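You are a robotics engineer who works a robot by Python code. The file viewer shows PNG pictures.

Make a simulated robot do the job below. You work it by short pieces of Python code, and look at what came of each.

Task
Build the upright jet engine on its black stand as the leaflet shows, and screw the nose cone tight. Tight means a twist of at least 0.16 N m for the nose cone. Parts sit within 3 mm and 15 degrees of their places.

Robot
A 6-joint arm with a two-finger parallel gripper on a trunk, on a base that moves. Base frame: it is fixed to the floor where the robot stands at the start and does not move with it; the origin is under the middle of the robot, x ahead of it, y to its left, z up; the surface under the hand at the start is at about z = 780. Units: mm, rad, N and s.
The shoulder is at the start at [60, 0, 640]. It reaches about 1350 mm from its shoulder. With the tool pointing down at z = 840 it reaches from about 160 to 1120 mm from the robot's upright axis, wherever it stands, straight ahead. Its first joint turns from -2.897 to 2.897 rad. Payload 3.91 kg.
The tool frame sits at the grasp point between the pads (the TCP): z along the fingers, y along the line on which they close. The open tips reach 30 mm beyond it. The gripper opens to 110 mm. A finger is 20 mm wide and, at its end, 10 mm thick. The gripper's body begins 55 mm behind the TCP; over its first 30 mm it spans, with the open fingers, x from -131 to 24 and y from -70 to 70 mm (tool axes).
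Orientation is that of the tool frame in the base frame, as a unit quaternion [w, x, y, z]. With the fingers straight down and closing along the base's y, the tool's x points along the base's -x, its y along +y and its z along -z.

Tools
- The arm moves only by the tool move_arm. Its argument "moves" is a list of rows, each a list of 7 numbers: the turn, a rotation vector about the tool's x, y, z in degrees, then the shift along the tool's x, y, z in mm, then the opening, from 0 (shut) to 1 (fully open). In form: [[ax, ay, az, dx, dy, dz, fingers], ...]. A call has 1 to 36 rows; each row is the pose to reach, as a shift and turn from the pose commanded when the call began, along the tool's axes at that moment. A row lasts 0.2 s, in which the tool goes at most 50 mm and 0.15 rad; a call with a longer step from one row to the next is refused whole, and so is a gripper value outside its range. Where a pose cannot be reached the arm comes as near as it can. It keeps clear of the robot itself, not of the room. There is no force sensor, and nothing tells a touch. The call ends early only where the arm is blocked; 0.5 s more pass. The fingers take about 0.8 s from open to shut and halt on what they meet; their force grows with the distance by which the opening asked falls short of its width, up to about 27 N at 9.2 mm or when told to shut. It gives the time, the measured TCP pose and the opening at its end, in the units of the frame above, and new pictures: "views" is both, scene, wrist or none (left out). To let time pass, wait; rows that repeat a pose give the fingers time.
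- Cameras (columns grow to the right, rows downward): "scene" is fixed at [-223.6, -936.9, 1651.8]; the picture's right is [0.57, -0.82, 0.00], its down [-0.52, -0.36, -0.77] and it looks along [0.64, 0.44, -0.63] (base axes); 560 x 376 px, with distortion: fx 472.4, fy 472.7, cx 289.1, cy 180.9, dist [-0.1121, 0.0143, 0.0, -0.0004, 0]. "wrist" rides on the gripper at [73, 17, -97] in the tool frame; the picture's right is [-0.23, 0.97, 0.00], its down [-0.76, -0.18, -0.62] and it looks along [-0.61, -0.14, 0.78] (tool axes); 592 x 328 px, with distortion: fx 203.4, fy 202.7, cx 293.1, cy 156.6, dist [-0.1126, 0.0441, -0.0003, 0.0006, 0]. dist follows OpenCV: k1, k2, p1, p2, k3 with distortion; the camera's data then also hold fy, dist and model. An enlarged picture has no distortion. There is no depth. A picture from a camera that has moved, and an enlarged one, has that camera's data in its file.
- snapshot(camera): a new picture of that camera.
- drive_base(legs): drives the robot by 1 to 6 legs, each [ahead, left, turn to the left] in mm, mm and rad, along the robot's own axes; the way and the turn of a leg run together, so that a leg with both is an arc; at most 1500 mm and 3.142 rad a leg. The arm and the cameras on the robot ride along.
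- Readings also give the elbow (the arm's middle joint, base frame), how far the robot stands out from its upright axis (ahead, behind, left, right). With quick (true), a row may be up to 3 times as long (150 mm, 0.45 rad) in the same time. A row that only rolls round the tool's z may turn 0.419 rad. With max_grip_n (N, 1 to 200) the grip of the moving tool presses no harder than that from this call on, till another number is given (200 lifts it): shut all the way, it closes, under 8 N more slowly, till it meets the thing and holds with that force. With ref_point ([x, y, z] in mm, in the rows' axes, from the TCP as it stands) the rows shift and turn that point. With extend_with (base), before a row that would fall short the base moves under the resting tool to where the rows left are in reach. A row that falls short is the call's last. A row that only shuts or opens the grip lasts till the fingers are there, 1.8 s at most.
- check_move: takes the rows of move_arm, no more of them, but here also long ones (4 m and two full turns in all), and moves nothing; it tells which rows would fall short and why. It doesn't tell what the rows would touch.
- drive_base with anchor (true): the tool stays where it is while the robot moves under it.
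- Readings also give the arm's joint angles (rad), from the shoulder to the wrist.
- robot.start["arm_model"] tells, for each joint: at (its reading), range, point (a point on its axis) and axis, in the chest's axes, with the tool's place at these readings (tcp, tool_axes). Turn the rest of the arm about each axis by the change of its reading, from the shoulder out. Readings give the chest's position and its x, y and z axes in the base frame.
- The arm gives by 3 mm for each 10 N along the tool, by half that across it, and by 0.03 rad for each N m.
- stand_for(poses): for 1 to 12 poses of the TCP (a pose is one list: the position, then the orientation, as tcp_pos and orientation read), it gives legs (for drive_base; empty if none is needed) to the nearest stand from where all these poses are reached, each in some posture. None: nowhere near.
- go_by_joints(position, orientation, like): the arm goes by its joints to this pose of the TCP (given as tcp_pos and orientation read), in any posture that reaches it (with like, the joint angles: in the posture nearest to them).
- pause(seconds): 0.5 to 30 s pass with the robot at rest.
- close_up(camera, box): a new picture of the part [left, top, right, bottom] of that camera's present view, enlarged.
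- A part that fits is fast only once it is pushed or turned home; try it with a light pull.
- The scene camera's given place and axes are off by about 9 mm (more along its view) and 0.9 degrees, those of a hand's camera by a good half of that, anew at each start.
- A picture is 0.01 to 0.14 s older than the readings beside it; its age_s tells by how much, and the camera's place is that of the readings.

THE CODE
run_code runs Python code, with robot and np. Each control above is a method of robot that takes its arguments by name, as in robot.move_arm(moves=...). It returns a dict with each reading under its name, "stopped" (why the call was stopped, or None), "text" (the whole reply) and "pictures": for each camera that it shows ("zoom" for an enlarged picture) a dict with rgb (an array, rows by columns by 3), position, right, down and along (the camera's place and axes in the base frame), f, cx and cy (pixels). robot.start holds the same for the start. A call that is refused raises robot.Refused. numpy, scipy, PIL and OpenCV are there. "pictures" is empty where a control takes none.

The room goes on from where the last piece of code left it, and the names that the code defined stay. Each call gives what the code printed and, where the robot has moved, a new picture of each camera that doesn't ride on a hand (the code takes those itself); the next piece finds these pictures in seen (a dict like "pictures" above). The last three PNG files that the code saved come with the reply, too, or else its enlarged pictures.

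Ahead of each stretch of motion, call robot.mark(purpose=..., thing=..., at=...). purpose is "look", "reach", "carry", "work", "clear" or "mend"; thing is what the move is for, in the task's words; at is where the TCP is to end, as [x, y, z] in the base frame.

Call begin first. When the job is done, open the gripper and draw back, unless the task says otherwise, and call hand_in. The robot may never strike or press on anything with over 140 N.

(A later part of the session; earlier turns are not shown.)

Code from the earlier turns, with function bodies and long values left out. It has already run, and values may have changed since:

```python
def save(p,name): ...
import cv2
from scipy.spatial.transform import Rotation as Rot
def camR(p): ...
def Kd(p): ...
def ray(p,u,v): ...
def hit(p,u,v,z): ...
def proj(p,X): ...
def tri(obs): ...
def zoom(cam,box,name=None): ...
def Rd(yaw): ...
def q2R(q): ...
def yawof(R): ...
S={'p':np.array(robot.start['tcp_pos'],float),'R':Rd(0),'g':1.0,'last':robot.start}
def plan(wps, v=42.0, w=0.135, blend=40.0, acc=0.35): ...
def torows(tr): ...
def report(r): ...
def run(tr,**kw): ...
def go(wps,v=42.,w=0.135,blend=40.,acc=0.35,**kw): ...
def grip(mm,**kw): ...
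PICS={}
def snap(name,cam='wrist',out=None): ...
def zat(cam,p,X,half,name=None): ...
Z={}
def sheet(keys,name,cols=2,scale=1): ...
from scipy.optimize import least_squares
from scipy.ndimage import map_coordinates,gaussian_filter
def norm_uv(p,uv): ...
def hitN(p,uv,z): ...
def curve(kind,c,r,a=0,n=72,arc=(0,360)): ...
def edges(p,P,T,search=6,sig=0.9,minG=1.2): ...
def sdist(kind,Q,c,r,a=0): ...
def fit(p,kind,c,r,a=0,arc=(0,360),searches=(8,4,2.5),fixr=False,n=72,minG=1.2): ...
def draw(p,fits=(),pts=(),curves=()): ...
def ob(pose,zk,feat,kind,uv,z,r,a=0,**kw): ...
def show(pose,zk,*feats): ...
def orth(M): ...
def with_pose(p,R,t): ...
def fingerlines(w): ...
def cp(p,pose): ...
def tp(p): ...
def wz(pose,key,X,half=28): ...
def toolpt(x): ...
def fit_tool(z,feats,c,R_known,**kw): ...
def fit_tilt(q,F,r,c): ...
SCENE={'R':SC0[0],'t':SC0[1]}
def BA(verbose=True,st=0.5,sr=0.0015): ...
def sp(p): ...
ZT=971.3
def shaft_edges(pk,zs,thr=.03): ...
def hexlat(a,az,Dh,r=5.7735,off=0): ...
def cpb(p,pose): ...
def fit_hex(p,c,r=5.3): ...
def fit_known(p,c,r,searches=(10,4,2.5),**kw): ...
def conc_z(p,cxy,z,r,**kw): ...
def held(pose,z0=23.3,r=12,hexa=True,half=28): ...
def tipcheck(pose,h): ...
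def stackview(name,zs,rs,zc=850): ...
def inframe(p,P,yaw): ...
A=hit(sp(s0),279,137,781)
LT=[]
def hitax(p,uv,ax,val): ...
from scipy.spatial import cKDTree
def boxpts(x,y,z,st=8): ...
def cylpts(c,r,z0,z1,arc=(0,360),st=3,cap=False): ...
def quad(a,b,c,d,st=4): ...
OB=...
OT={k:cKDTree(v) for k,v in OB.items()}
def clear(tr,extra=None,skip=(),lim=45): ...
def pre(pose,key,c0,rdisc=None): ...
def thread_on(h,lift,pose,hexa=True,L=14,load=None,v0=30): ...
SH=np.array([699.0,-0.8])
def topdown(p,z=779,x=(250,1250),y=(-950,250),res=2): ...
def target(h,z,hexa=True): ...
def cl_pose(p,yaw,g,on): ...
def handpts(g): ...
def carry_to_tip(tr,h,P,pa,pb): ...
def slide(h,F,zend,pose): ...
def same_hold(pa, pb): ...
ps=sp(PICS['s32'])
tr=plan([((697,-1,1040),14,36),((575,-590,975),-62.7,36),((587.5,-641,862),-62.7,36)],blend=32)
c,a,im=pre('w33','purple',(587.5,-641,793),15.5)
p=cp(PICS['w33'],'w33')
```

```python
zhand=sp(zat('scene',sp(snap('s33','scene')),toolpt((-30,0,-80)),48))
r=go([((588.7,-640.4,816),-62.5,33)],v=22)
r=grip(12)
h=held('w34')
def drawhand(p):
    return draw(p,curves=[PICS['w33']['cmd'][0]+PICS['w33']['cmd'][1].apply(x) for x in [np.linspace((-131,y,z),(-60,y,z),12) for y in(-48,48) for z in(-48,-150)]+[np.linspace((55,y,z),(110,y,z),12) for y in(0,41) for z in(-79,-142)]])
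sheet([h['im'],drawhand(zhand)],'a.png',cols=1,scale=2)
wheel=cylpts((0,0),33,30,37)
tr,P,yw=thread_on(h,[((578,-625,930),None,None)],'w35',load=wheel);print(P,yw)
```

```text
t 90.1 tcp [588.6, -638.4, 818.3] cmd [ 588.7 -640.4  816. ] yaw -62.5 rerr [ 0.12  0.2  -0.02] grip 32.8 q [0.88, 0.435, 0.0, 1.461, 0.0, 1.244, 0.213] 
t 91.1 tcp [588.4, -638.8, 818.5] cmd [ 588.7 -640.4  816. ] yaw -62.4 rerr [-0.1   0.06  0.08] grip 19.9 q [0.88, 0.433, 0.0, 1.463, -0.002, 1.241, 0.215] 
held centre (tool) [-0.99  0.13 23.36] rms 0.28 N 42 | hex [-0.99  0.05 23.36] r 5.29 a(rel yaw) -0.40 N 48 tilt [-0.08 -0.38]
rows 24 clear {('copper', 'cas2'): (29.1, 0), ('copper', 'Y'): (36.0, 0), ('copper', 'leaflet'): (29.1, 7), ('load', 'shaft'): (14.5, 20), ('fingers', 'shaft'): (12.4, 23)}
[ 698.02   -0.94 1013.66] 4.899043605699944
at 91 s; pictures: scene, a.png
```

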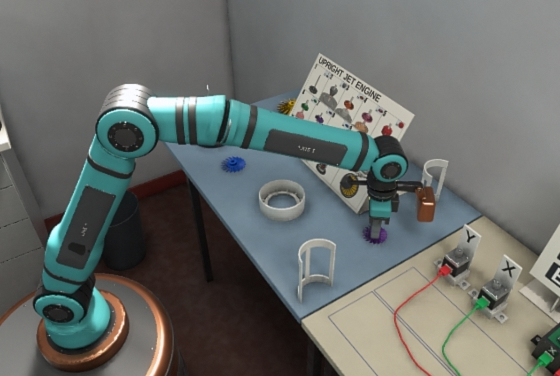

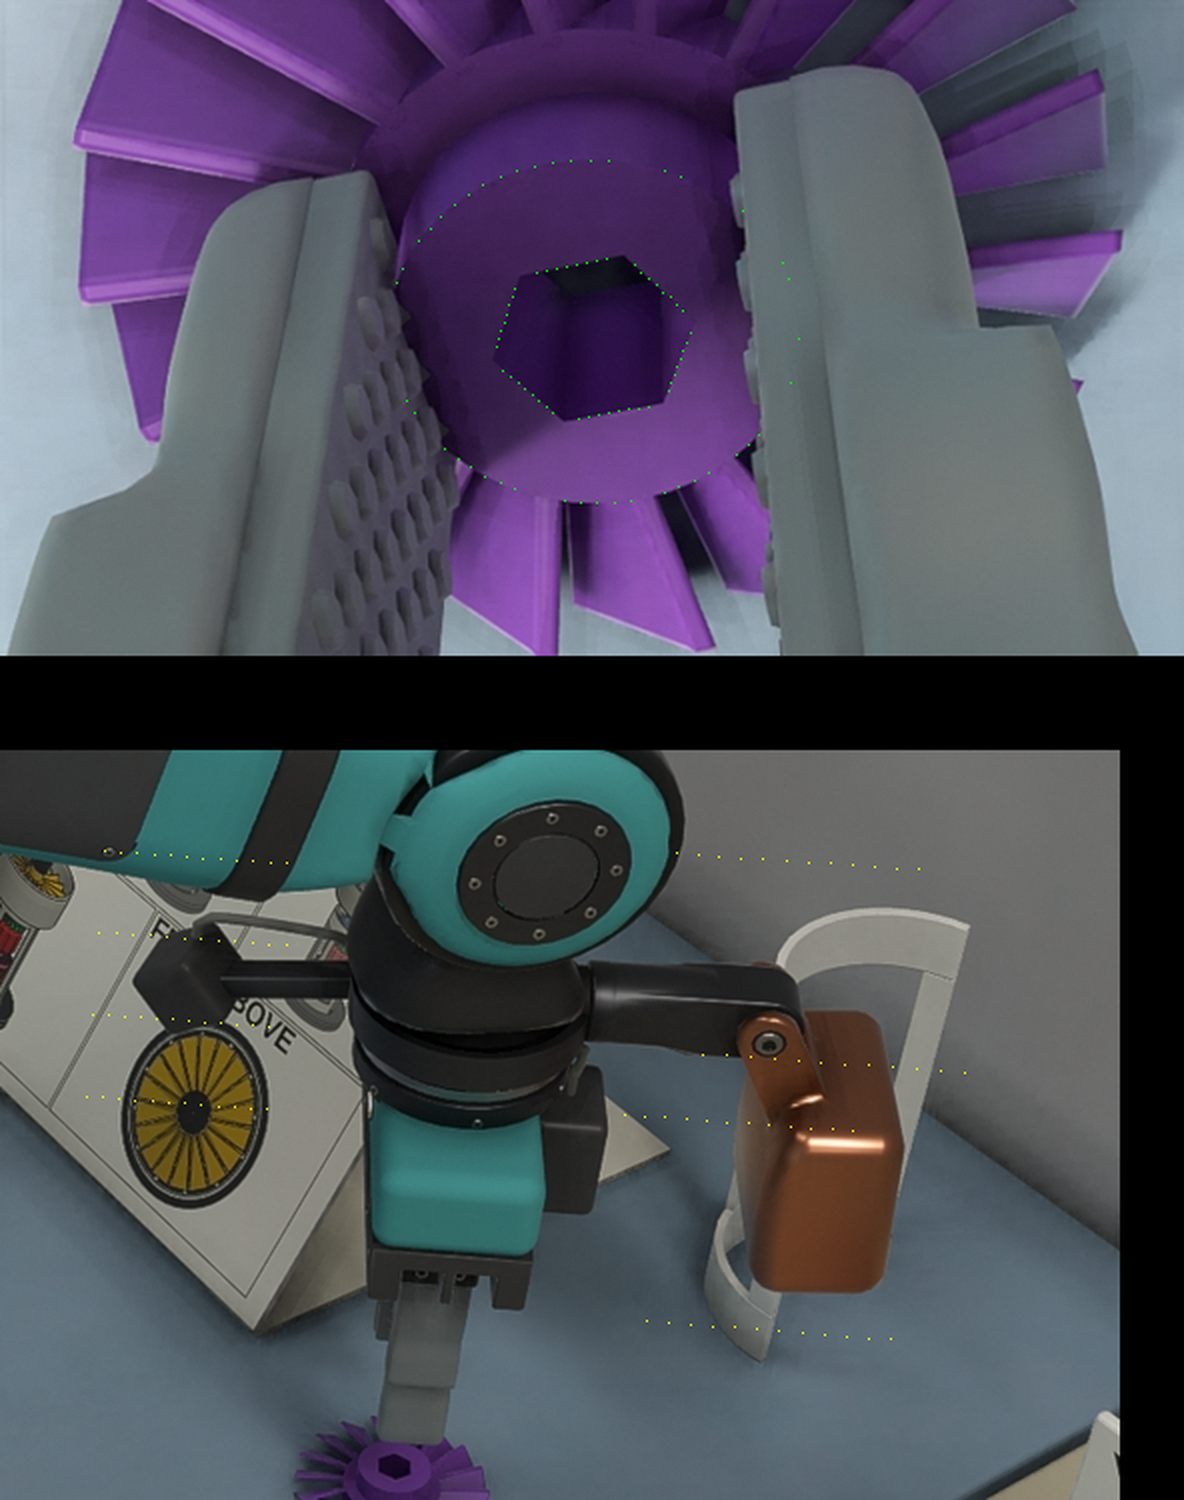

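```python
tr,P,yw=thread_on(h,[((566,-615,930),None,None)],'w35',load=wheel)
robot.mark(purpose='carry',thing='purple compressor wheel',at=[699,0,939])
h,F=carry_to_tip(tr,h,P,'w35','w36')
```

```text
rows 24 clear {('copper', 'cas2'): (29.2, 0), ('copper', 'Y'): (36.1, 0), ('copper', 'leaflet'): (39.4, 7), ('load', 'shaft'): (14.5, 20), ('fingers', 'shaft'): (12.4, 23)}
t 96.9 tcp [699.2, -0.2, 1015.5] cmd [ 698.02   -0.94 1013.66] yaw 4.8 rerr [ 0.23  0.01 -0.08] grip 19.9 q [0.0, 0.066, 0.0, 1.597, 0.003, 1.475, -0.084] 
held centre (tool) [-1.09  0.03 23.56] rms 0.32 N 44 | hex [-1.09  0.02 23.56] r 5.31 a(rel yaw) -0.32 N 47 tilt [ 0.3  -0.22]
t 98.3 tcp [698.7, 0.0, 996.6] cmd [697.92  -0.91 994.36] yaw 4.8 rerr [ 0.23  0.01 -0.01] grip 19.9 q [0.0, 0.066, 0.0, 1.634, 0.003, 1.44, -0.086] 
held centre (tool) [-1.11  0.02 23.59] rms 0.28 N 39 | hex [-1.11  0.04 23.59] r 5.31 a(rel yaw) -0.24 N 42 tilt [ 0.05 -0.37]
tip [699.1  -1.  971.3] r 2.95 N 70 bore [699.   -0.8 970.8] tip-bore [ 0.1 -0.2]
at 98 s; pictures: scene, a.png
```

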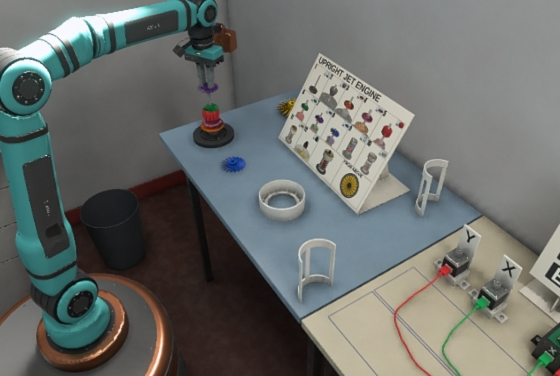

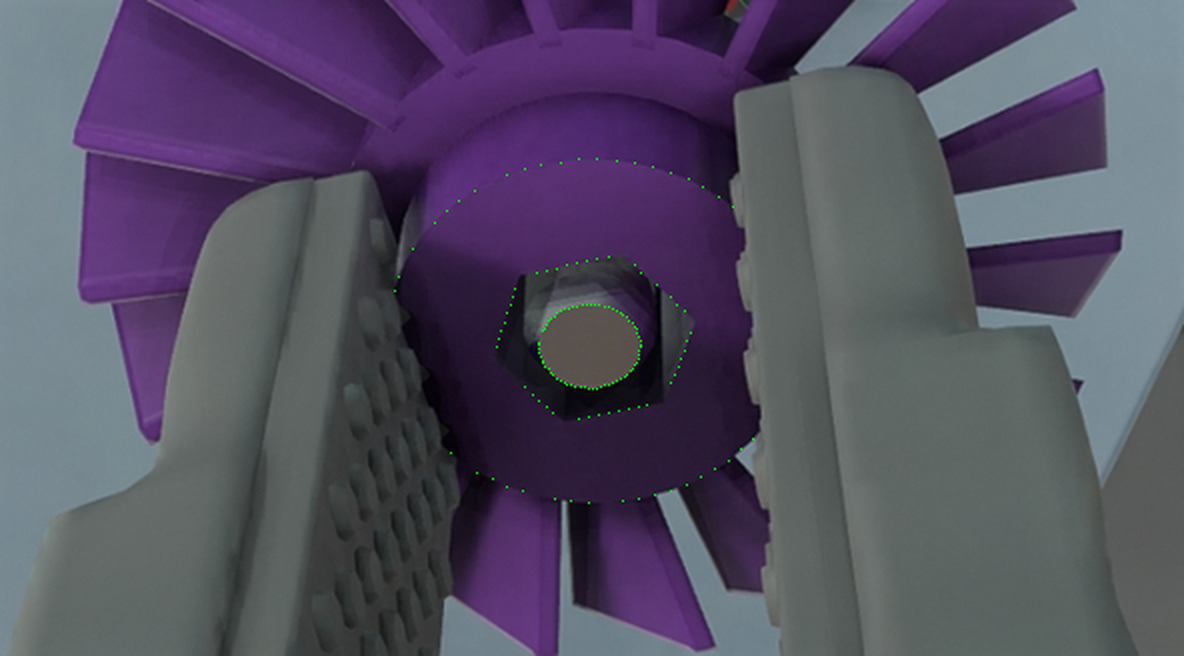

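```python
p=slide(h,F,935.8,'w37')
if same_hold('w36','w37') and not S['last']['stopped']:
    robot.mark(purpose='clear',thing='purple compressor wheel',at=[697,0,1015])
    r=grip(36)
im=stackview('s38',[913.1],[12],zc=880)
sheet([p['rgb'],im],'a.png',cols=1,scale=1.5)
OB['shaft']=np.vstack([cylpts(SH,6,793,ZT,cap=True),cylpts(SH,38,793,830),cylpts(SH,32,830,903)]);OT['shaft']=cKDTree(OB['shaft'])
tr=plan([((697,-2,1030),0,36),((622,-140,965),-19,36),((615,-153,860),-19,36)],blend=26);clear(tr)
```

```text
t 100.4 tcp [699.1, -1.0, 938.8] cmd [698.09  -1.06 935.8 ] yaw 4.8 rerr [ 0.11  0.   -0.01] grip 19.9 q [0.0, 0.077, 0.0, 1.726, 0.002, 1.335, -0.086] 
shift px ((0.024362962216301298, -0.07442656917979207), 0.6935590589487994)
t 100.9 tcp [697.8, -0.6, 936.7] cmd [698.09  -1.06 935.8 ] yaw 4.8 rerr [ 0.11  0.   -0.01] grip 36.1 q [0.0, 0.077, 0.0, 1.73, 0.002, 1.333, -0.086] 
rows 12 clear {('rail', 'shaft'): (20.6, 0), ('fingers', 'shaft'): (5.4, 0)}
at 101 s; pictures: scene, a.png
```

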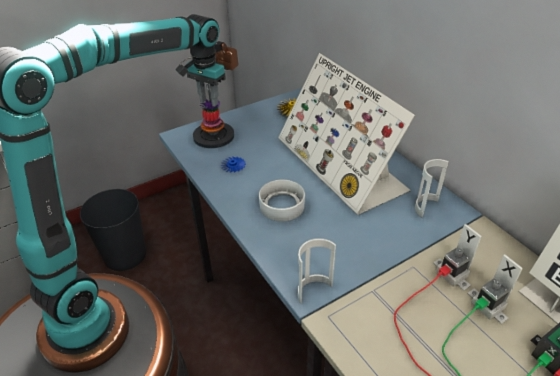

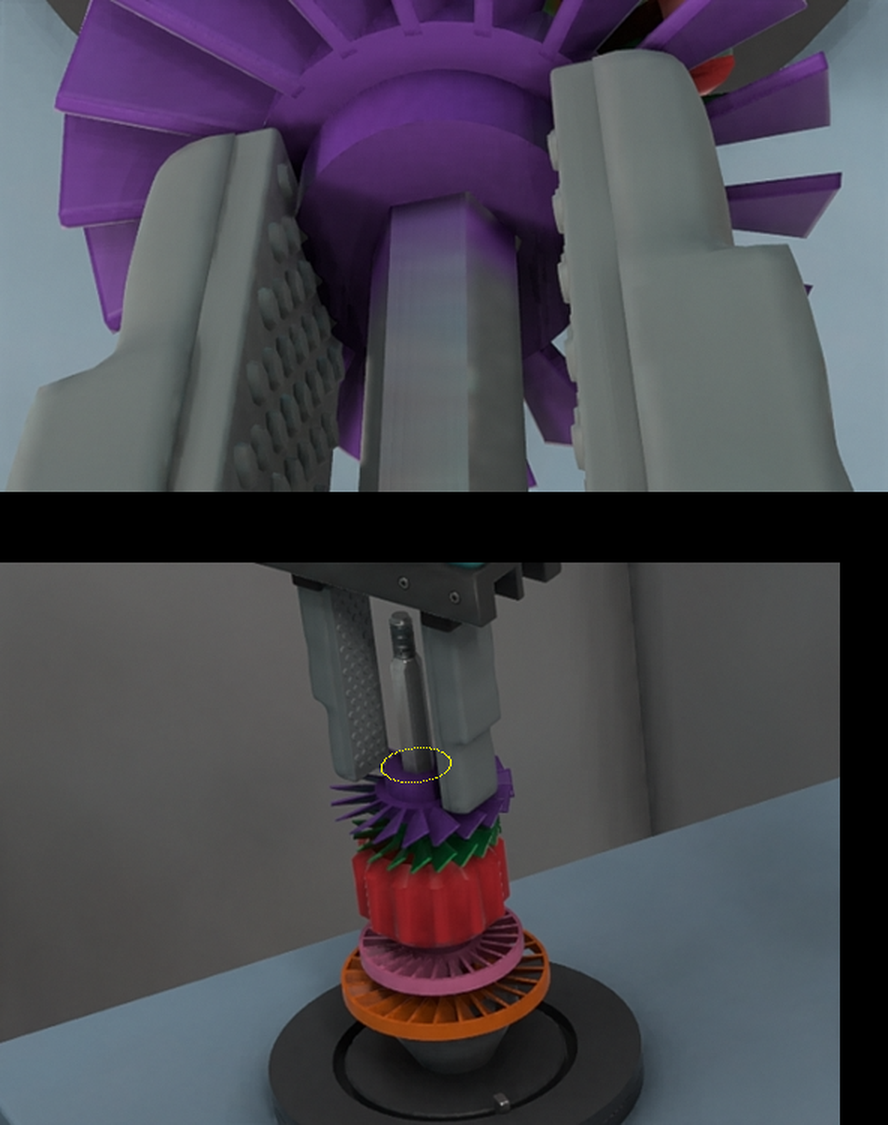

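```python
robot.mark(purpose='reach',thing='blue compressor wheel',at=[615,-152,817])
r=run(tr)
c,a,im=pre('w39','blue',(615.1,-152.8,793),18.5)
if np.linalg.norm(c-(615.1,-152.8,793))<4:
    r=go([((c[0],c[1],816),a-60+.3,33)],v=22)
    r=grip(12)
    h=held('w40');sheet([im,h['im']],'a.png',cols=1,scale=1.5)
    wheel=cylpts((0,0),38,30,37)
    tr,P,yw=thread_on(h,[((620,-145,960),None,None)],'w41',load=wheel);print(P,yw)
```

```text
t 103.9 tcp [614.1, -151.8, 861.3] cmd [ 615. -153.  860.] yaw -19.1 rerr [ 0.36  0.06 -0.11] grip 36.1 q [0.269, 0.003, 0.0, 1.953, 0.005, 1.183, 0.063] 
blue [ 615.31 -152.74  792.39] N 69 hex [ 615.32 -152.74  792.39] r 5.29 a 40.7 N 48
disc (array([ 615.3 , -152.76,  784.39]), np.float64(19.006706250516892), 71)
t 105.2 tcp [615.0, -150.4, 817.0] cmd [ 615.31 -152.74  816.  ] yaw -19.1 rerr [ 0.26  0.19 -0.14] grip 33.0 q [0.269, 0.03, 0.0, 2.011, 0.005, 1.101, 0.063] 
t 106.2 tcp [615.2, -151.4, 816.8] cmd [ 615.31 -152.74  816.  ] yaw -19.2 rerr [-0.02 -0.11 -0.25] grip 20.2 q [0.267, 0.03, 0.0, 2.011, 0.0, 1.098, 0.066] 
held centre (tool) [-0.33  0.05 22.92] rms 0.20 N 46 | hex [-0.33  0.04 22.92] r 5.30 a(rel yaw) -0.12 N 48 tilt [-0.04 -0.05]
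rows 14 clear {('load', 'shaft'): (14.9, 9), ('fingers', 'shaft'): (11.9, 13)}
[ 698.68   -0.87 1013.22] 4.617138918438286
at 106 s; pictures: scene, a.png
```

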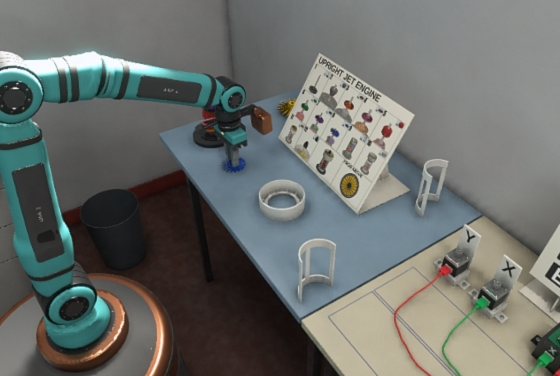

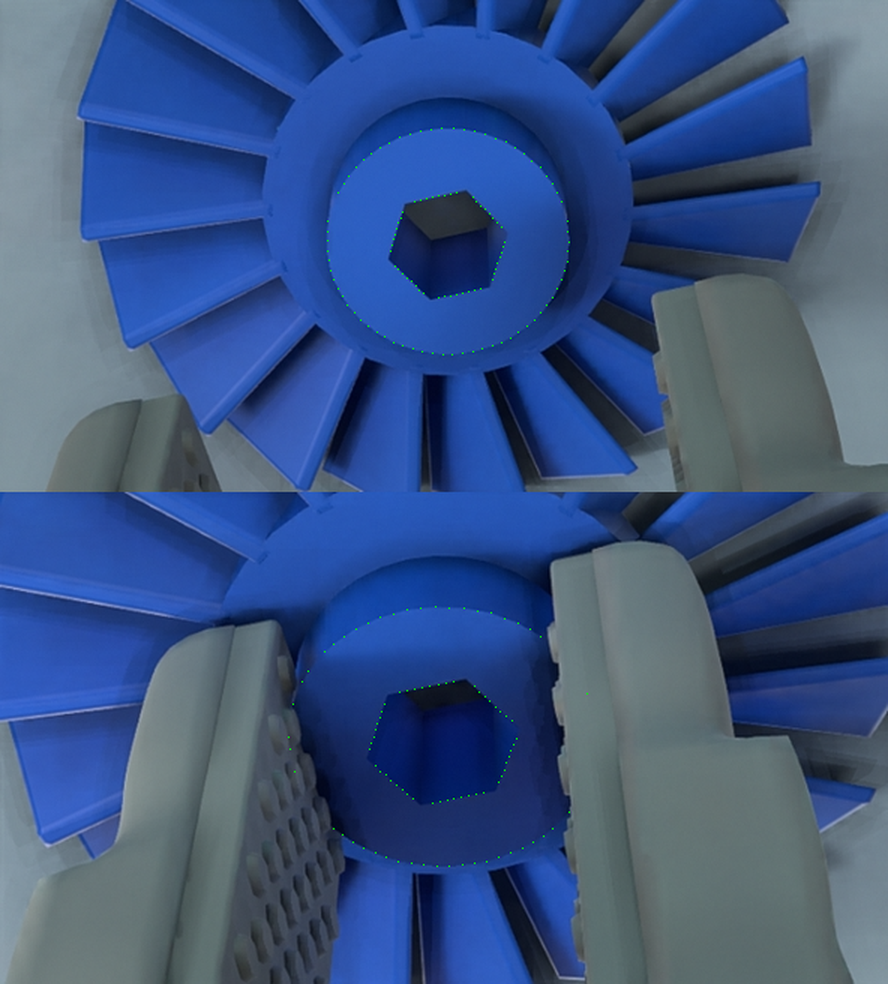

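```python
robot.mark(purpose='carry',thing='blue compressor wheel',at=[699,0,952])
h,F=carry_to_tip(tr,h,P,'w41','w42')
```

```text
t 109.4 tcp [699.5, 0.5, 1014.5] cmd [ 698.68   -0.87 1013.22] yaw 4.5 rerr [ 0.34  0.13 -0.15] grip 20.2 q [0.002, 0.068, 0.0, 1.597, 0.005, 1.475, -0.08] 
held centre (tool) [-0.36  0.03 22.99] rms 0.31 N 49 | hex [-0.35  0.03 22.99] r 5.31 a(rel yaw) -0.17 N 46 tilt [0.15 0.01]
t 110.7 tcp [698.9, 0.7, 995.5] cmd [698.65  -0.86 993.79] yaw 4.5 rerr [ 0.34  0.01 -0.2 ] grip 20.2 q [0.0, 0.068, 0.0, 1.632, 0.005, 1.44, -0.08] 
held centre (tool) [-0.36  0.02 23.  ] rms 0.27 N 46 | hex [-0.36  0.06 23.  ] r 5.31 a(rel yaw) -0.48 N 44 tilt [0.15 0.04]
tip [698.79  -1.42 971.3 ] r 2.96 N 72 bore [699.   -0.8 970.8] tip-bore [-0.21 -0.62]
at 111 s; pictures: scene, a.png
```

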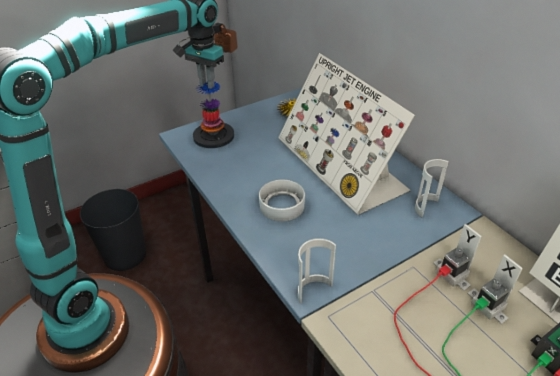

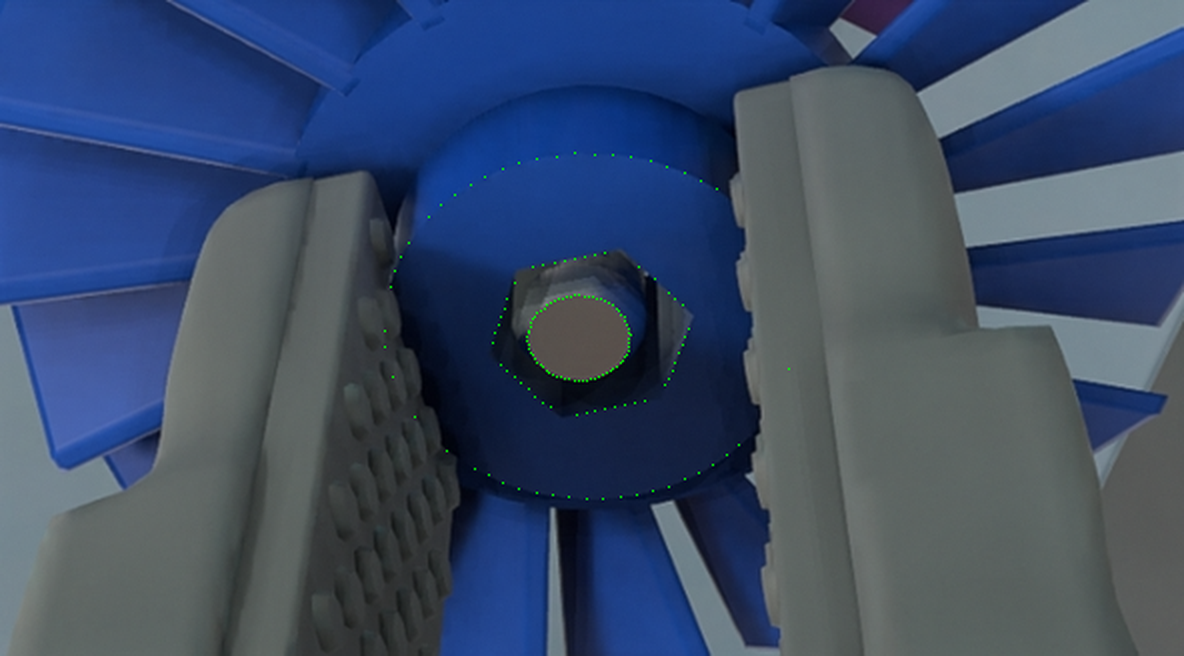

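```python
p=slide(h,F,949.0,'w43')
if same_hold('w42','w43') and not S['last']['stopped']:
    robot.mark(purpose='clear',thing='blue compressor wheel',at=[697,0,1015])
    r=grip(36)
im=stackview('s44',[927.1],[12],zc=880)
sheet([p['rgb'],im],'a.png',cols=1,scale=1.5)
# study the casing halves, the keys and the leaflet's step 9
zc1=sp(zoom('scene',[270,234,370,306]));zc2=sp(zoom('scene',[385,152,485,220]))
sheet([zc1['rgb'],zc2['rgb']],'b.png',cols=1,scale=2)
```

```text
t 112.6 tcp [699.1, -1.3, 952.2] cmd [698.6   -1.29 949.  ] yaw 4.5 rerr [ 0.46 -0.1  -0.2 ] grip 20.2 q [0.002, 0.073, 0.0, 1.705, 0.005, 1.358, -0.08] 
shift px ((-0.1684652268589133, 0.013252443319650808), 0.8040603096396834)
t 113.5 tcp [699.1, -0.2, 952.2] cmd [698.6   -1.29 949.  ] yaw 4.5 rerr [ 0.46  0.02 -0.2 ] grip 36.2 q [0.002, 0.073, 0.0, 1.707, 0.005, 1.356, -0.082]
at 113 s; pictures: scene, a.png, b.png
```

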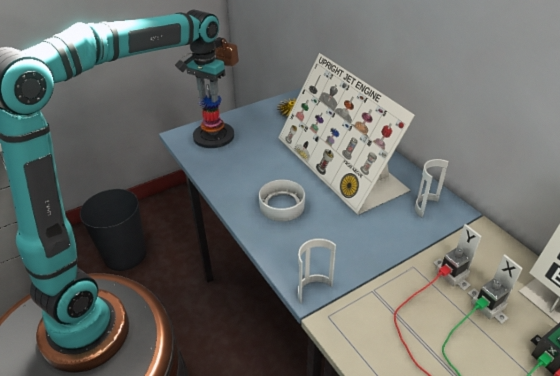

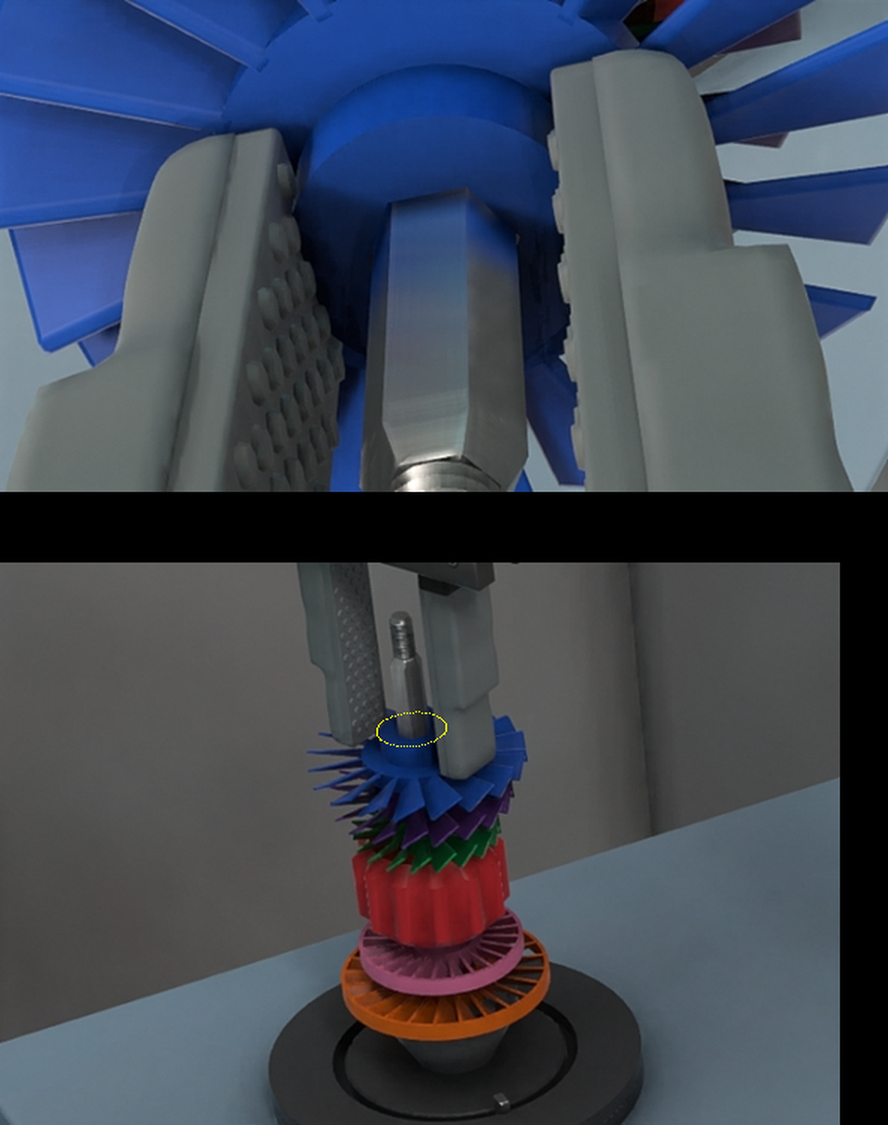

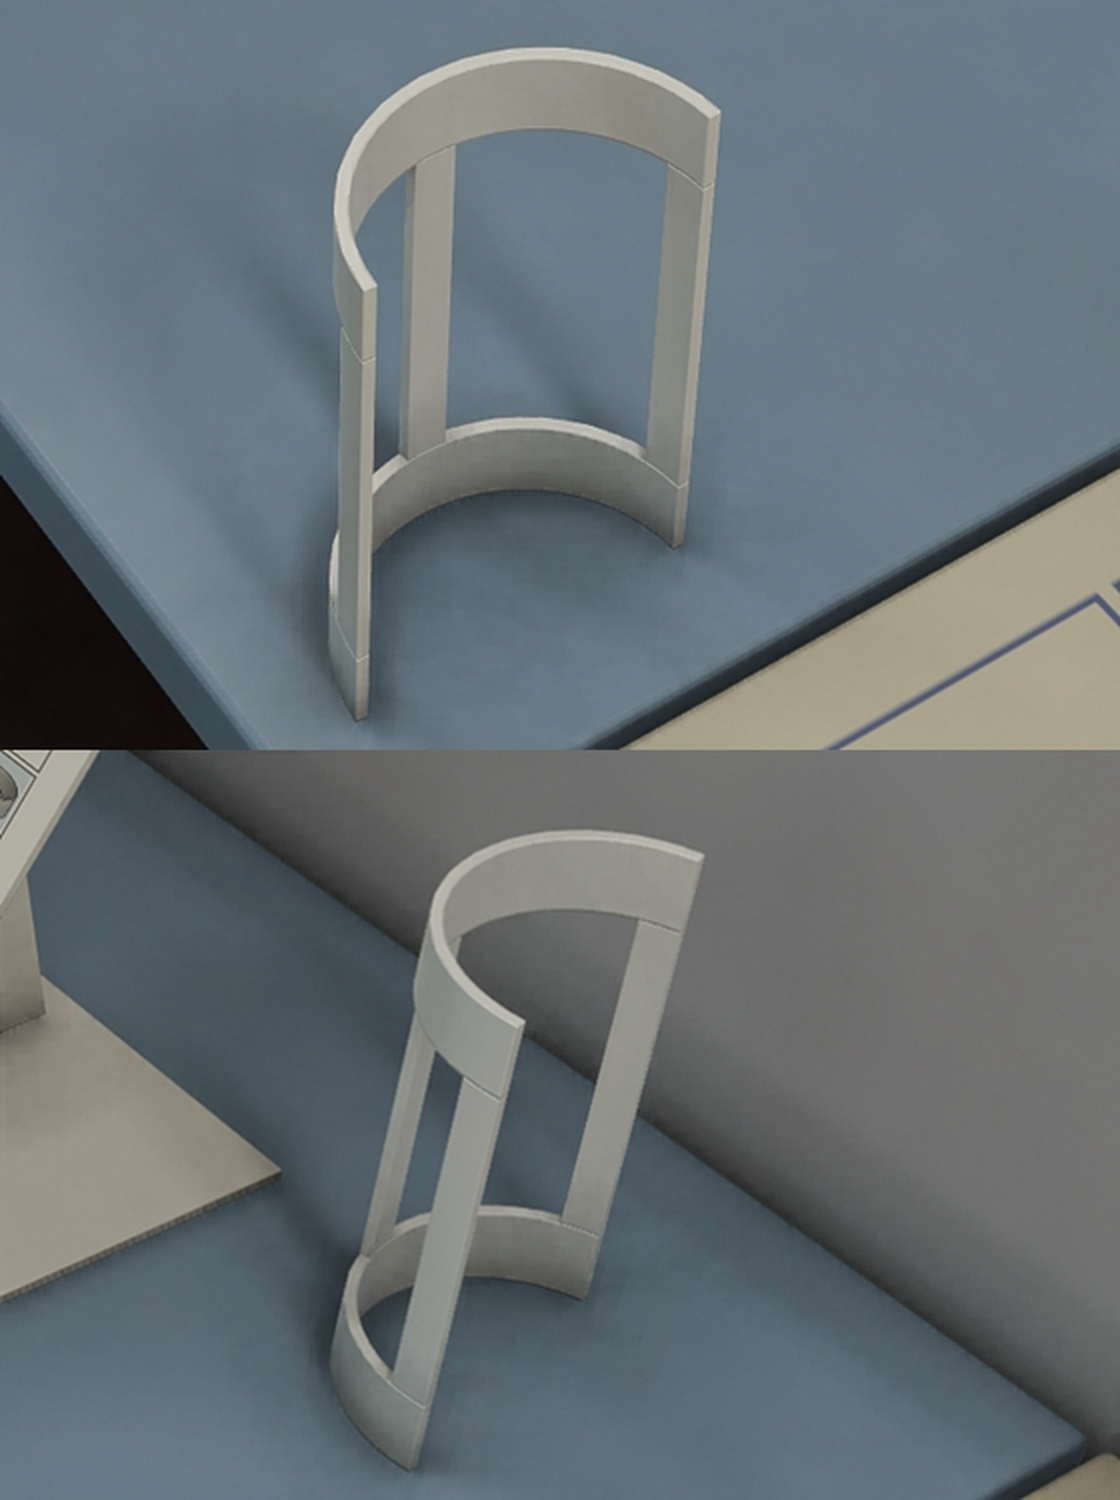

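```python
def fit_arc(p,c,z,r,arc,**kw):
    F=fit(p,'c',(*c,z),r,arc=arc,searches=kw.pop('searches',(3,2,1.5)),n=60,**kw);return F
for nm,p,c,arc in [('c1',zc1,(346.3,-616),(-18,150)),('c2',zc2,(759,-725),(-3,166))]:
    for lab,z,r,a in [('top out',919,43.8,arc),('top in',919,40.8,arc),('bot in',779,40.8,(arc[0],arc[0]+100))]:
        F=fit_arc(p,c,z,r,a,searches=(2.5,2,1.5));print(nm,lab,F['c'],'%.2f'%F['r'],F['N'],'%.2f'%F['rms'])
# end corners
for nm,p,pts in [('c1',zc1,[((181.5,146),919),((188.5,143.5),919),((353,58.5),919),((360,56),919),((179.5,360),779),((338,274),779)]),('c2',zc2,[((258,139.5),919),((262,135),919),((349,56),919),((352,52),919),((205,360),779),((292.5,275),779)])]:
    print(nm,[hit(p,*uv,z)[:2] for uv,z in pts])
p=Z['w27','cas']
for z in (917,919,921):
    Fo=fit_arc(p,(345.5,-617.5),z,43.8,(-15,100),searches=(6,3,2));Fi=fit_arc(p,(345.5,-617.5),z,40.8,(-15,100),searches=(6,3,2));print(z,Fo['c'],Fo['r'],Fo['N'],Fi['c'],Fi['r'],Fi['N'],hit(p,90.5,272,z),hit(p,92,283,z))
# groove
p=cpb(Z['w5','stand'],'w5');Fg=fit(p,'c',(*SH,793.1),40.4,searches=(2,1.5));print('groove in',Fg['c'],Fg['r'],Fg['N'])
k1=Z['w1','stand']['rgb'][60:150,100:220];k2=Z['w5','tip']['rgb'][0:80,370:490];k3=Z['w5','stand']['rgb'][0:60,230:350]
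sheet([cv2.convertScaleAbs(k,alpha=2.2) for k in (k1,k2,k3,Z['w0','stand']['rgb'][110:200,150:270])],'a.png',scale=5)
```

```text
c1 top out [ 345.17 -618.18  919.  ] 43.92 60 0.12
c1 top in [ 347.18 -617.37  919.  ] 41.90 35 0.33
c1 bot in [ 344.95 -618.83  779.  ] 41.84 59 0.13
c2 top out [ 759.01 -728.44  919.  ] 44.42 60 0.22
c2 top in [ 759.01 -728.44  919.  ] 44.42 60 0.21
c2 bot in [ 753.81 -730.25  779.  ] 47.11 32 0.31
c1 [array([ 305.31, -598.84]), array([ 307.92, -600.42]), array([ 383.25, -631.54]), array([ 386.05, -633.22]), array([ 306.66, -598.91]), array([ 384.31, -632.42])]
c2 [array([ 714.91, -719.06]), array([ 719.05, -719.38]), array([ 799.16, -731.77]), array([ 803.01, -731.87]), array([ 716.57, -718.98]), array([ 800.39, -732.28])]
917 [ 351.24 -614.44  917.  ] 37.40839354644683 22 [ 346.17 -620.45  917.  ] 42.00251167354658 59 [ 386.23 -635.16  917.  ] [ 389.6  -636.48  917.  ]
919 [ 345.22 -618.91  919.  ] 44.55860151746922 58 [ 345.32 -618.19  919.  ] 40.89461252509655 59 [ 384.32 -632.5   919.  ] [ 387.61 -633.78  919.  ]
921 [ 344.38 -616.61  921.  ] 43.33804310361761 58 [ 344.48 -615.91  921.  ] 39.775928804522685 59 [ 382.41 -629.83  921.  ] [ 385.61 -631.08  921.  ]
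groove in [699.05  -1.68 793.1 ] 39.60594724186625 57
at 113 s; pictures: a.png
```

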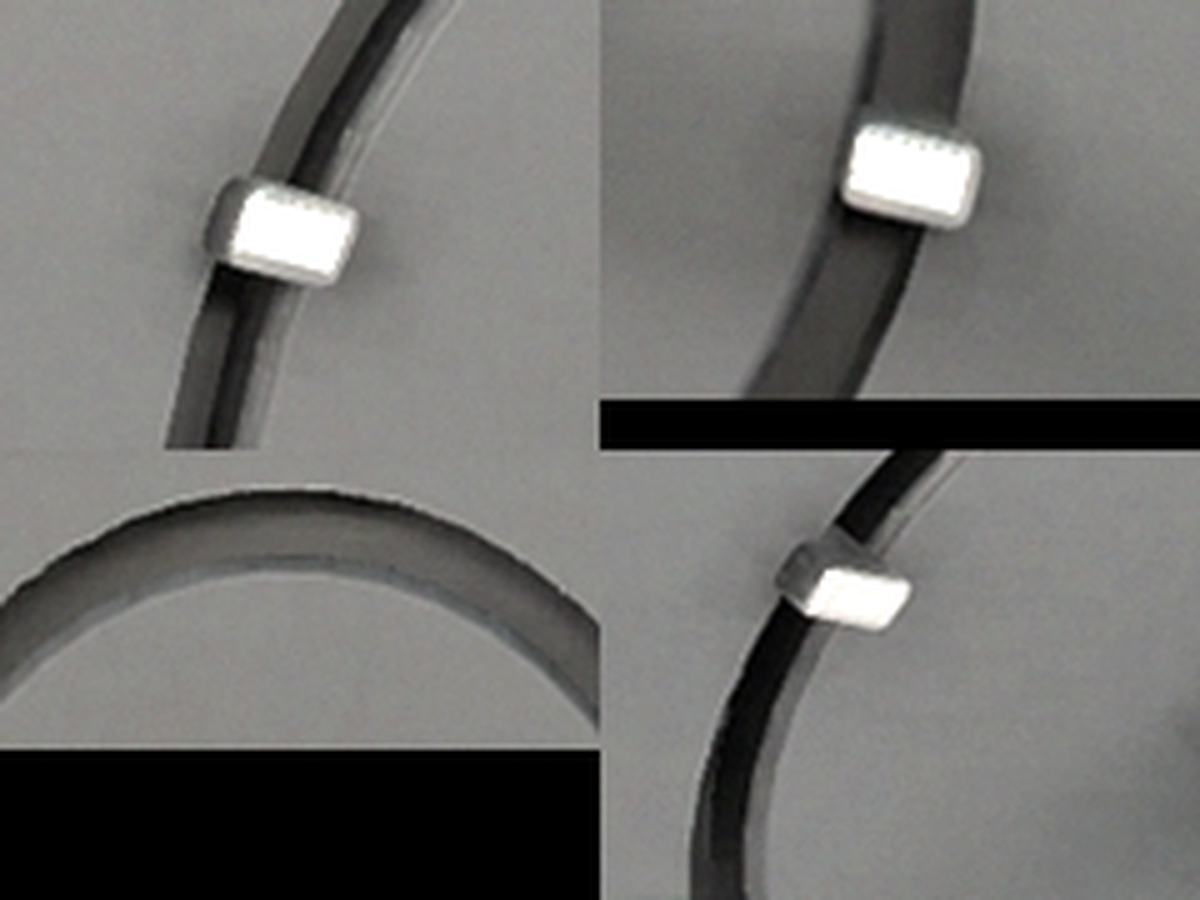

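```python
def blob(p,X,half=22,thr=None):
    u,v=proj(p,X)[0];u0,v0=max(0,int(u-half)),max(0,int(v-half));g=p['rgb'][v0:int(v+half),u0:int(u+half)].astype(float).mean(2)
    g=cv2.resize(g,None,fx=4,fy=4,interpolation=cv2.INTER_CUBIC);m=(g>(g.max()*.45+np.median(g)*.55)).astype(np.uint8)
    cs,_=cv2.findContours(m,cv2.RETR_EXTERNAL,cv2.CHAIN_APPROX_NONE);c=max(cs,key=len)[:,0,:]
    return (c+.5)/4-.5+(u0,v0)
kd=np.array([np.cos(np.radians(64.5)),np.sin(np.radians(64.5))])
views={'w5':cpb(Z['w5','stand'],'w5'),'w0':cpb(Z['w0','stand'],'w0'),'w12':Z['w12','stand'],'w6':Z['w6','stand']}
for z in (796,798,800):
  for n,p in views.items():
    Fg=fit(p,'c',(*SH,793.1),44.65,searches=(6,3,2));out=[]
    for s in(1,-1):
        Q=hitN(p,blob(p,(*(Fg['c'][:2]+s*42.3*kd),798),14),z)[:,:2]-Fg['c'][:2]
        a=Q@kd*s;b=Q@np.array([-kd[1],kd[0]]);out+=[a.min(),a.max(),b.min(),b.max()]
    print(z,n,Fg['c'][:2],np.array(out))
p=cp(PICS['w33'],'w33');print('leaf corner',hit(p,372.5,26.5,781),'foot',hit(p,474,154,780))
# right edge of leaflet from w33 and scene
ob1=[(p,372.5,26.5),(p,590,192)]
n1=np.cross(ray(p,372.5,26.5),ray(p,590,192))
ze=sp(zoom('scene',[345,105,445,172],'a.png'))
```

```text
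796 w5 [699.48  -1.5 ] [39.37 45.45 -1.27  1.34 40.04 45.98 -1.3   1.4 ]
796 w0 [699.53  -1.41] [40.73 42.12 -1.68  0.96 43.45 44.67 -1.66  1.11]
796 w12 [699.38   0.28] [39.6  45.61 -1.53  1.43 39.9  45.97 -1.61  1.25]
796 w6 [699.38  -1.74] [39.53 40.84 -1.19  1.02 39.83 45.87 -1.66  1.36]
798 w5 [699.48  -1.5 ] [39.09 45.13 -1.01  1.59 39.84 45.74 -1.04  1.65]
798 w0 [699.53  -1.41] [38.68 40.06 -1.06  1.57 45.03 46.25 -1.03  1.72]
798 w12 [699.38   0.28] [39.19 45.16 -1.06  1.88 39.8  45.82 -1.14  1.7 ]
798 w6 [699.38  -1.74] [39.19 40.49 -0.72  1.48 39.68 45.68 -1.19  1.81]
800 w5 [699.48  -1.5 ] [38.81 44.82 -0.75  1.84 39.63 45.5  -0.78  1.89]
800 w0 [699.53  -1.41] [36.64 38.01 -0.44  2.18 46.61 47.82 -0.41  2.33]
800 w12 [699.38   0.28] [38.78 44.71 -0.59  2.33 39.69 45.68 -0.67  2.15]
800 w6 [699.38  -1.74] [38.85 40.14 -0.24  1.93 39.52 45.48 -0.71  2.27]
leaf corner [ 630.79 -567.22  781.  ] foot [ 805.6  -649.15  780.  ]
at 113 s; pictures: a.png
```

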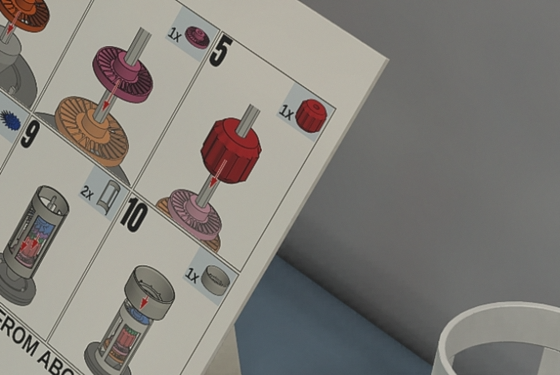

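```python
def radial_profile(p,c,z,az0,az1,rs):
    pr=[]
    for az in np.radians(np.linspace(az0,az1,40)):
        uv=proj(p,np.c_[c[0]+rs*np.cos(az),c[1]+rs*np.sin(az),np.full(len(rs),z)]);pr.append(map_coordinates(p['rgb'].astype(float).mean(2),[uv[:,1],uv[:,0]],order=1))
    return np.mean(pr,0)
rs=np.arange(38.5,46,.25);print(rs)
p=cpb(Z['w5','tip'],'w5');print(p['position']);print(np.round(radial_profile(p,(699.48,-1.5),793.1,-45,-30,rs)))
p=cpb(Z['w1','stand'],'w1');print(p['position'])
for az in(0,-15,130): print(az,np.round(radial_profile(p,(699.48,-1.5),793.1,az-4,az+4,rs)))
p=cp(PICS['w33'],'w33');rr=ray(ze,388,60);t=((p['position']-SCENE['t'])@n1)/(rr@n1);TR=SCENE['t']+t*rr;print('top right',TR)
```

```text
[38.5  38.75 39.   39.25 39.5  39.75 40.   40.25 40.5  40.75 41.   41.25 41.5  41.75 42.   42.25 42.5  42.75 43.   43.25 43.5  43.75 44.   44.25 44.5  44.75
 45.   45.25 45.5  45.75]
[ 658.88   10.64 1123.75]
[63. 61. 57. 52. 45. 41. 40. 39. 38. 39. 38. 38. 38. 37. 35. 34. 32. 32. 30. 24. 19. 19. 19. 17. 22. 45. 61. 60. 59. 59.]
[ 617.1  -152.02 1142.81]
0 [60. 59. 55. 48. 39. 34. 33. 31. 30. 31. 31. 32. 32. 33. 33. 33. 28. 20. 18. 19. 20. 20. 20. 19. 23. 43. 61. 62. 60. 60.]
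-15 [61. 60. 56. 50. 40. 34. 31. 31. 31. 32. 32. 34. 35. 35. 35. 35. 34. 34. 34. 27. 22. 21. 21. 21. 25. 48. 62. 62. 61. 61.]
130 [66. 65. 61. 55. 47. 43. 40. 29. 26. 23. 21. 17. 14. 11.  9.  7.  5.  3.  2.  1.  0.  0.  0.  0.  0.  0.  0.  0.  0.  0.]
top right [ 768.46 -631.05 1040.27]
at 113 s; pictures: none, as the robot has not moved
```

```python
OB['shaft']=np.vstack([cylpts(SH,6,793,ZT,cap=True),cylpts(SH,38,793,830),cylpts(SH,38,830,919,cap=True),cylpts(SH,12,919,927)]);OT['shaft']=cKDTree(OB['shaft'])
OB['leaflet']=quad(A,(632,-567.5,781),TR,LT[0]);OT['leaflet']=cKDTree(OB['leaflet'])
OB['cas1']=cylpts((345.1,-618.2),44,779,919.5,arc=(-20,154));OT['cas1']=cKDTree(OB['cas1'])
def azv(a): return np.array([np.cos(np.radians(a)),np.sin(np.radians(a))])
G1=np.array([345.1,-618.2])+41.6*azv(67)
tr=plan([((696,-3,1045),2,36),((G1[0]+12,G1[1]+22,1020),-23,24),((*G1,968),-23,24)],blend=28);clear(tr)
robot.mark(purpose='reach',thing='first casing half',at=[G1[0],G1[1]+1,944])
r=run(tr)
snap('w45');p=wz('w45','cas',(345,-605,900),75)
sheet([draw(p,curves=[curve('c',(345.1,-618.2,z),44,arc=(-20,154))[0] for z in(779.5,919.5)]),PICS['w45']['rgb']],'a.png',cols=1,scale=2)
```

```text
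rows 22 clear {('rail', 'shaft'): (34.0, 0), ('fingers', 'shaft'): (2.3, 0), ('fingers', 'cas1'): (20.9, 21)}
t 118.8 tcp [361.8, -579.0, 970.3] cmd [ 361.35 -579.91  968.  ] yaw -22.7 rerr [-0.09  0.14  0.27] grip 24.1 q [1.091, 0.098, 0.0, 1.646, -0.002, 1.398, -0.695]
at 119 s; pictures: scene, a.png
```

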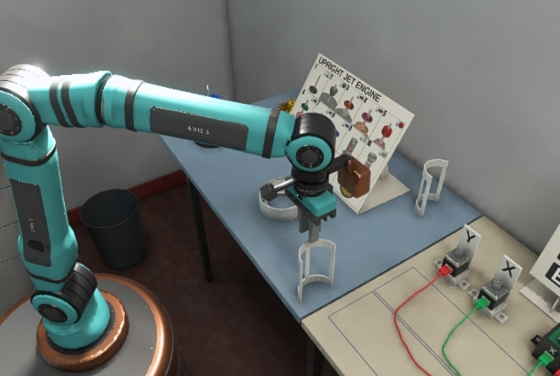

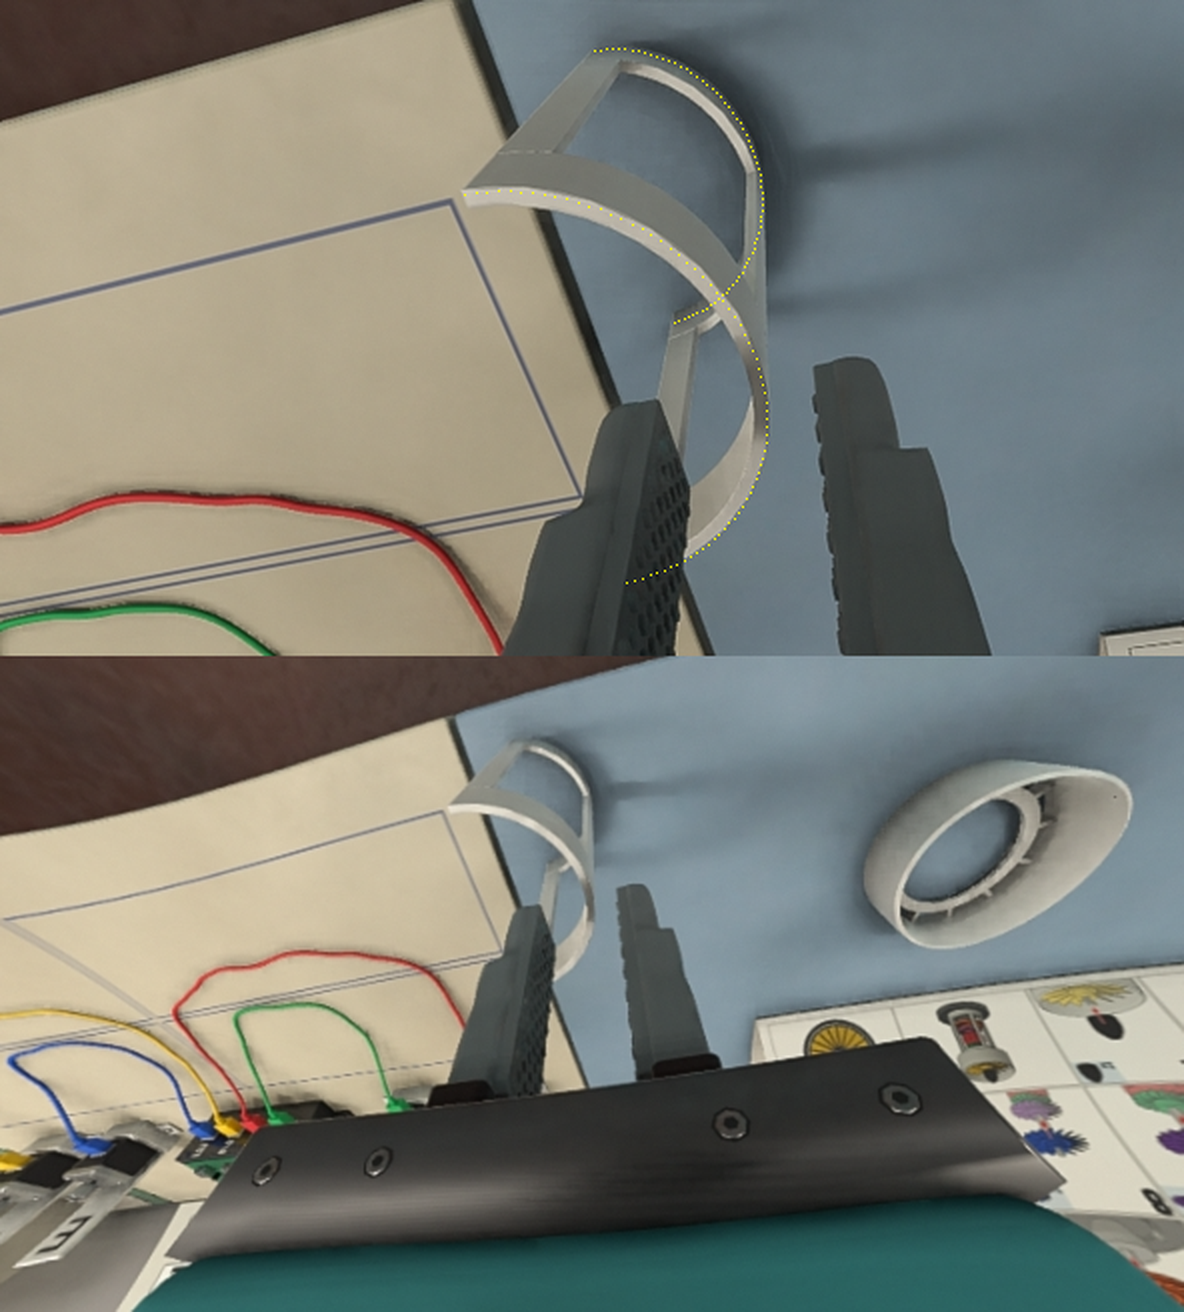

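```python
CS=dict(ri=40.5,ro=44.0,H=140.0,half=87.0,band=20.0)
def cas_edges(sh=CS):
    ri,ro,H,hf,b=sh['ri'],sh['ro'],sh['H'],sh['half'],sh['band']
    def arc(r,z,a0,a1,n):
        t=np.radians(np.linspace(a0,a1,n));return np.c_[r*np.cos(t),r*np.sin(t),np.full(n,z)],np.c_[-np.sin(t),np.cos(t),np.zeros(n)]
    def vert(r,a,z0,z1,n):
        return np.c_[np.tile(r*azv(a),(n,1)),np.linspace(z0,z1,n)],np.tile([0,0,1.],(n,1))
    def rad(a,z,n=4):
        return np.c_[np.linspace(ri+.7,ro-.7,n)[:,None]*azv(a),np.full(n,z)],np.tile([*azv(a),0],(n,1))
    return dict(to=arc(ro,H,85,18,30),ti=arc(ri,H,85,18,30),te=rad(hf,H),vo=vert(ro,hf,6,H-3,40),bo=arc(ro,0,84,15,24),lo=arc(ro,b,66,14,18),li=arc(ri,b,66,14,18),uo=arc(ro,H-b,66,25,16),
      fi=vert(ri,-hf,3,70,20),to2=arc(ro,H,10,-45,20),ti2=arc(ri,H,10,-45,20),
      # edges for the scene camera
      s_bo=arc(ro,0,84,-84,60),s_bi=arc(ri,0,84,-84,60),s_to=arc(ro,H,84,-84,60),s_ti=arc(ri,H,84,-84,60),s_vo=vert(ro,hf,6,H-3,30),s_vi=vert(ri,hf,6,H-3,30),s_fo=vert(ro,-hf,6,H-3,30),s_fi=vert(ri,-hf,6,H-3,30))
def pose_of(x): return Rot.from_rotvec([x[3]/1000,x[4]/1000,0])*Rot.from_euler('z',x[5],degrees=True)
def xform(x,P,H=140):  # x[:3] is the centre of the top circle
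    return pose_of(x).apply(P-(0,0,H))+x[:3]
def edges_idx(p,P,T,search,minG=1.0):
    out=[];idx=[]
    for i in range(len(P)):
        e=edges(p,P[i:i+1],T[i:i+1],search=search,minG=minG)
        if len(e): out.append(e[0]);idx.append(i)
    return np.array(out),np.array(idx,int)
def fit_cas(jobs,x0,searches=(6,3,2),free=(),prior=(5,5,5,20,20,5),sh0=CS):
    x=np.array(x0,float);xp=x.copy();sh=dict(sh0)
    for se in searches:
        E=cas_edges(sh);D=[]
        for p,names in jobs:
            for nm in names:
                P,T=E[nm];uv,ii=edges_idx(p,xform(x,P,sh['H']),pose_of(x).apply(T),se)
                if len(ii): D.append((p,nm,uv,ii))
        def f(v,det=False):
            s=dict(sh);s.update(zip(free,v[6:]));E=cas_edges(s);o=[]
            for p,nm,uv,ii in D:
                P,T=E[nm];W=xform(v,P[ii],s['H']);a=proj(p,W);t=proj(p,W+.05*pose_of(v).apply(T[ii]))-a;t/=np.linalg.norm(t,axis=1)[:,None]
                o.append((uv-a)[:,0]*t[:,1]-(uv-a)[:,1]*t[:,0])
            if det: return o
            return np.concatenate(o+[(v[:6]-xp)/np.array(prior)*.3,[(s[k]-sh0[k])*.1 for k in free]])
        v=least_squares(f,np.r_[x,[sh[k] for k in free]],loss='cauchy',f_scale=se/4).x;x=v[:6];sh.update(zip(free,v[6:]))
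    o=f(v,True);print('pose',x,{k:round(sh[k],2) for k in free},'bottom',xform(x,np.zeros((1,3)),sh['H'])[0]);print('  ',[(d[1],int((np.abs(e)<.8).sum()),len(e),round(float(np.median(e)),2)) for d,e in zip(D,o)])
    ims=[]
    for p,_ in jobs:
        im=p['rgb'].copy()
        for d,e in zip(D,o):
            if d[0] is p:
                for (u,w),ee in zip(d[2],e): im[int(round(w)),int(round(u))]=(0,255,0) if abs(ee)<.8 else (255,0,0)
        ims.append(im)
    return x,sh,ims
def cas_pics(pose,x):
    c=lambda r,a,z:xform(x,np.array([[*(r*azv(a)),z]]))[0]
    return [(wz(pose,'ctop',c(42,48,135),36),['to','ti','te','vo','uo']),(wz(pose,'cbot',c(42,55,15),30),['bo','lo','li','vo']),(wz(pose,'cfar',c(42,-70,70),40),['fi'])]
x1=np.array([345.1,-618.2,919.5,0,0,67.])
jobs=cas_pics('w45',x1);jobs[2][1].extend(['to2','ti2'])
x,sh,ims=fit_cas(jobs,x1,searches=(7,4,2.5,2),free=('ri','half','band'))
sheet(ims,'a.png',cols=1,scale=1.7)
```

```text
pose [ 344.76 -617.54  919.44    1.46   -0.67   66.43] {'ri': np.float64(41.02), 'half': np.float64(86.35), 'band': np.float64(21.92)} bottom [ 344.86 -617.34  779.44]
   [('to', 17, 30, -0.08), ('ti', 25, 30, 0.13), ('te', 4, 4, 0.03), ('vo', 32, 34, -0.08), ('uo', 16, 16, -0.12), ('bo', 20, 24, 0.23), ('lo', 17, 18, -0.07), ('li', 18, 18, -0.23), ('vo', 37, 40, 0.06), ('fi', 16, 19, -0.02), ('to2', 14, 20, 0.02), ('ti2', 16, 20, -0.01)]
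at 119 s; pictures: a.png
```

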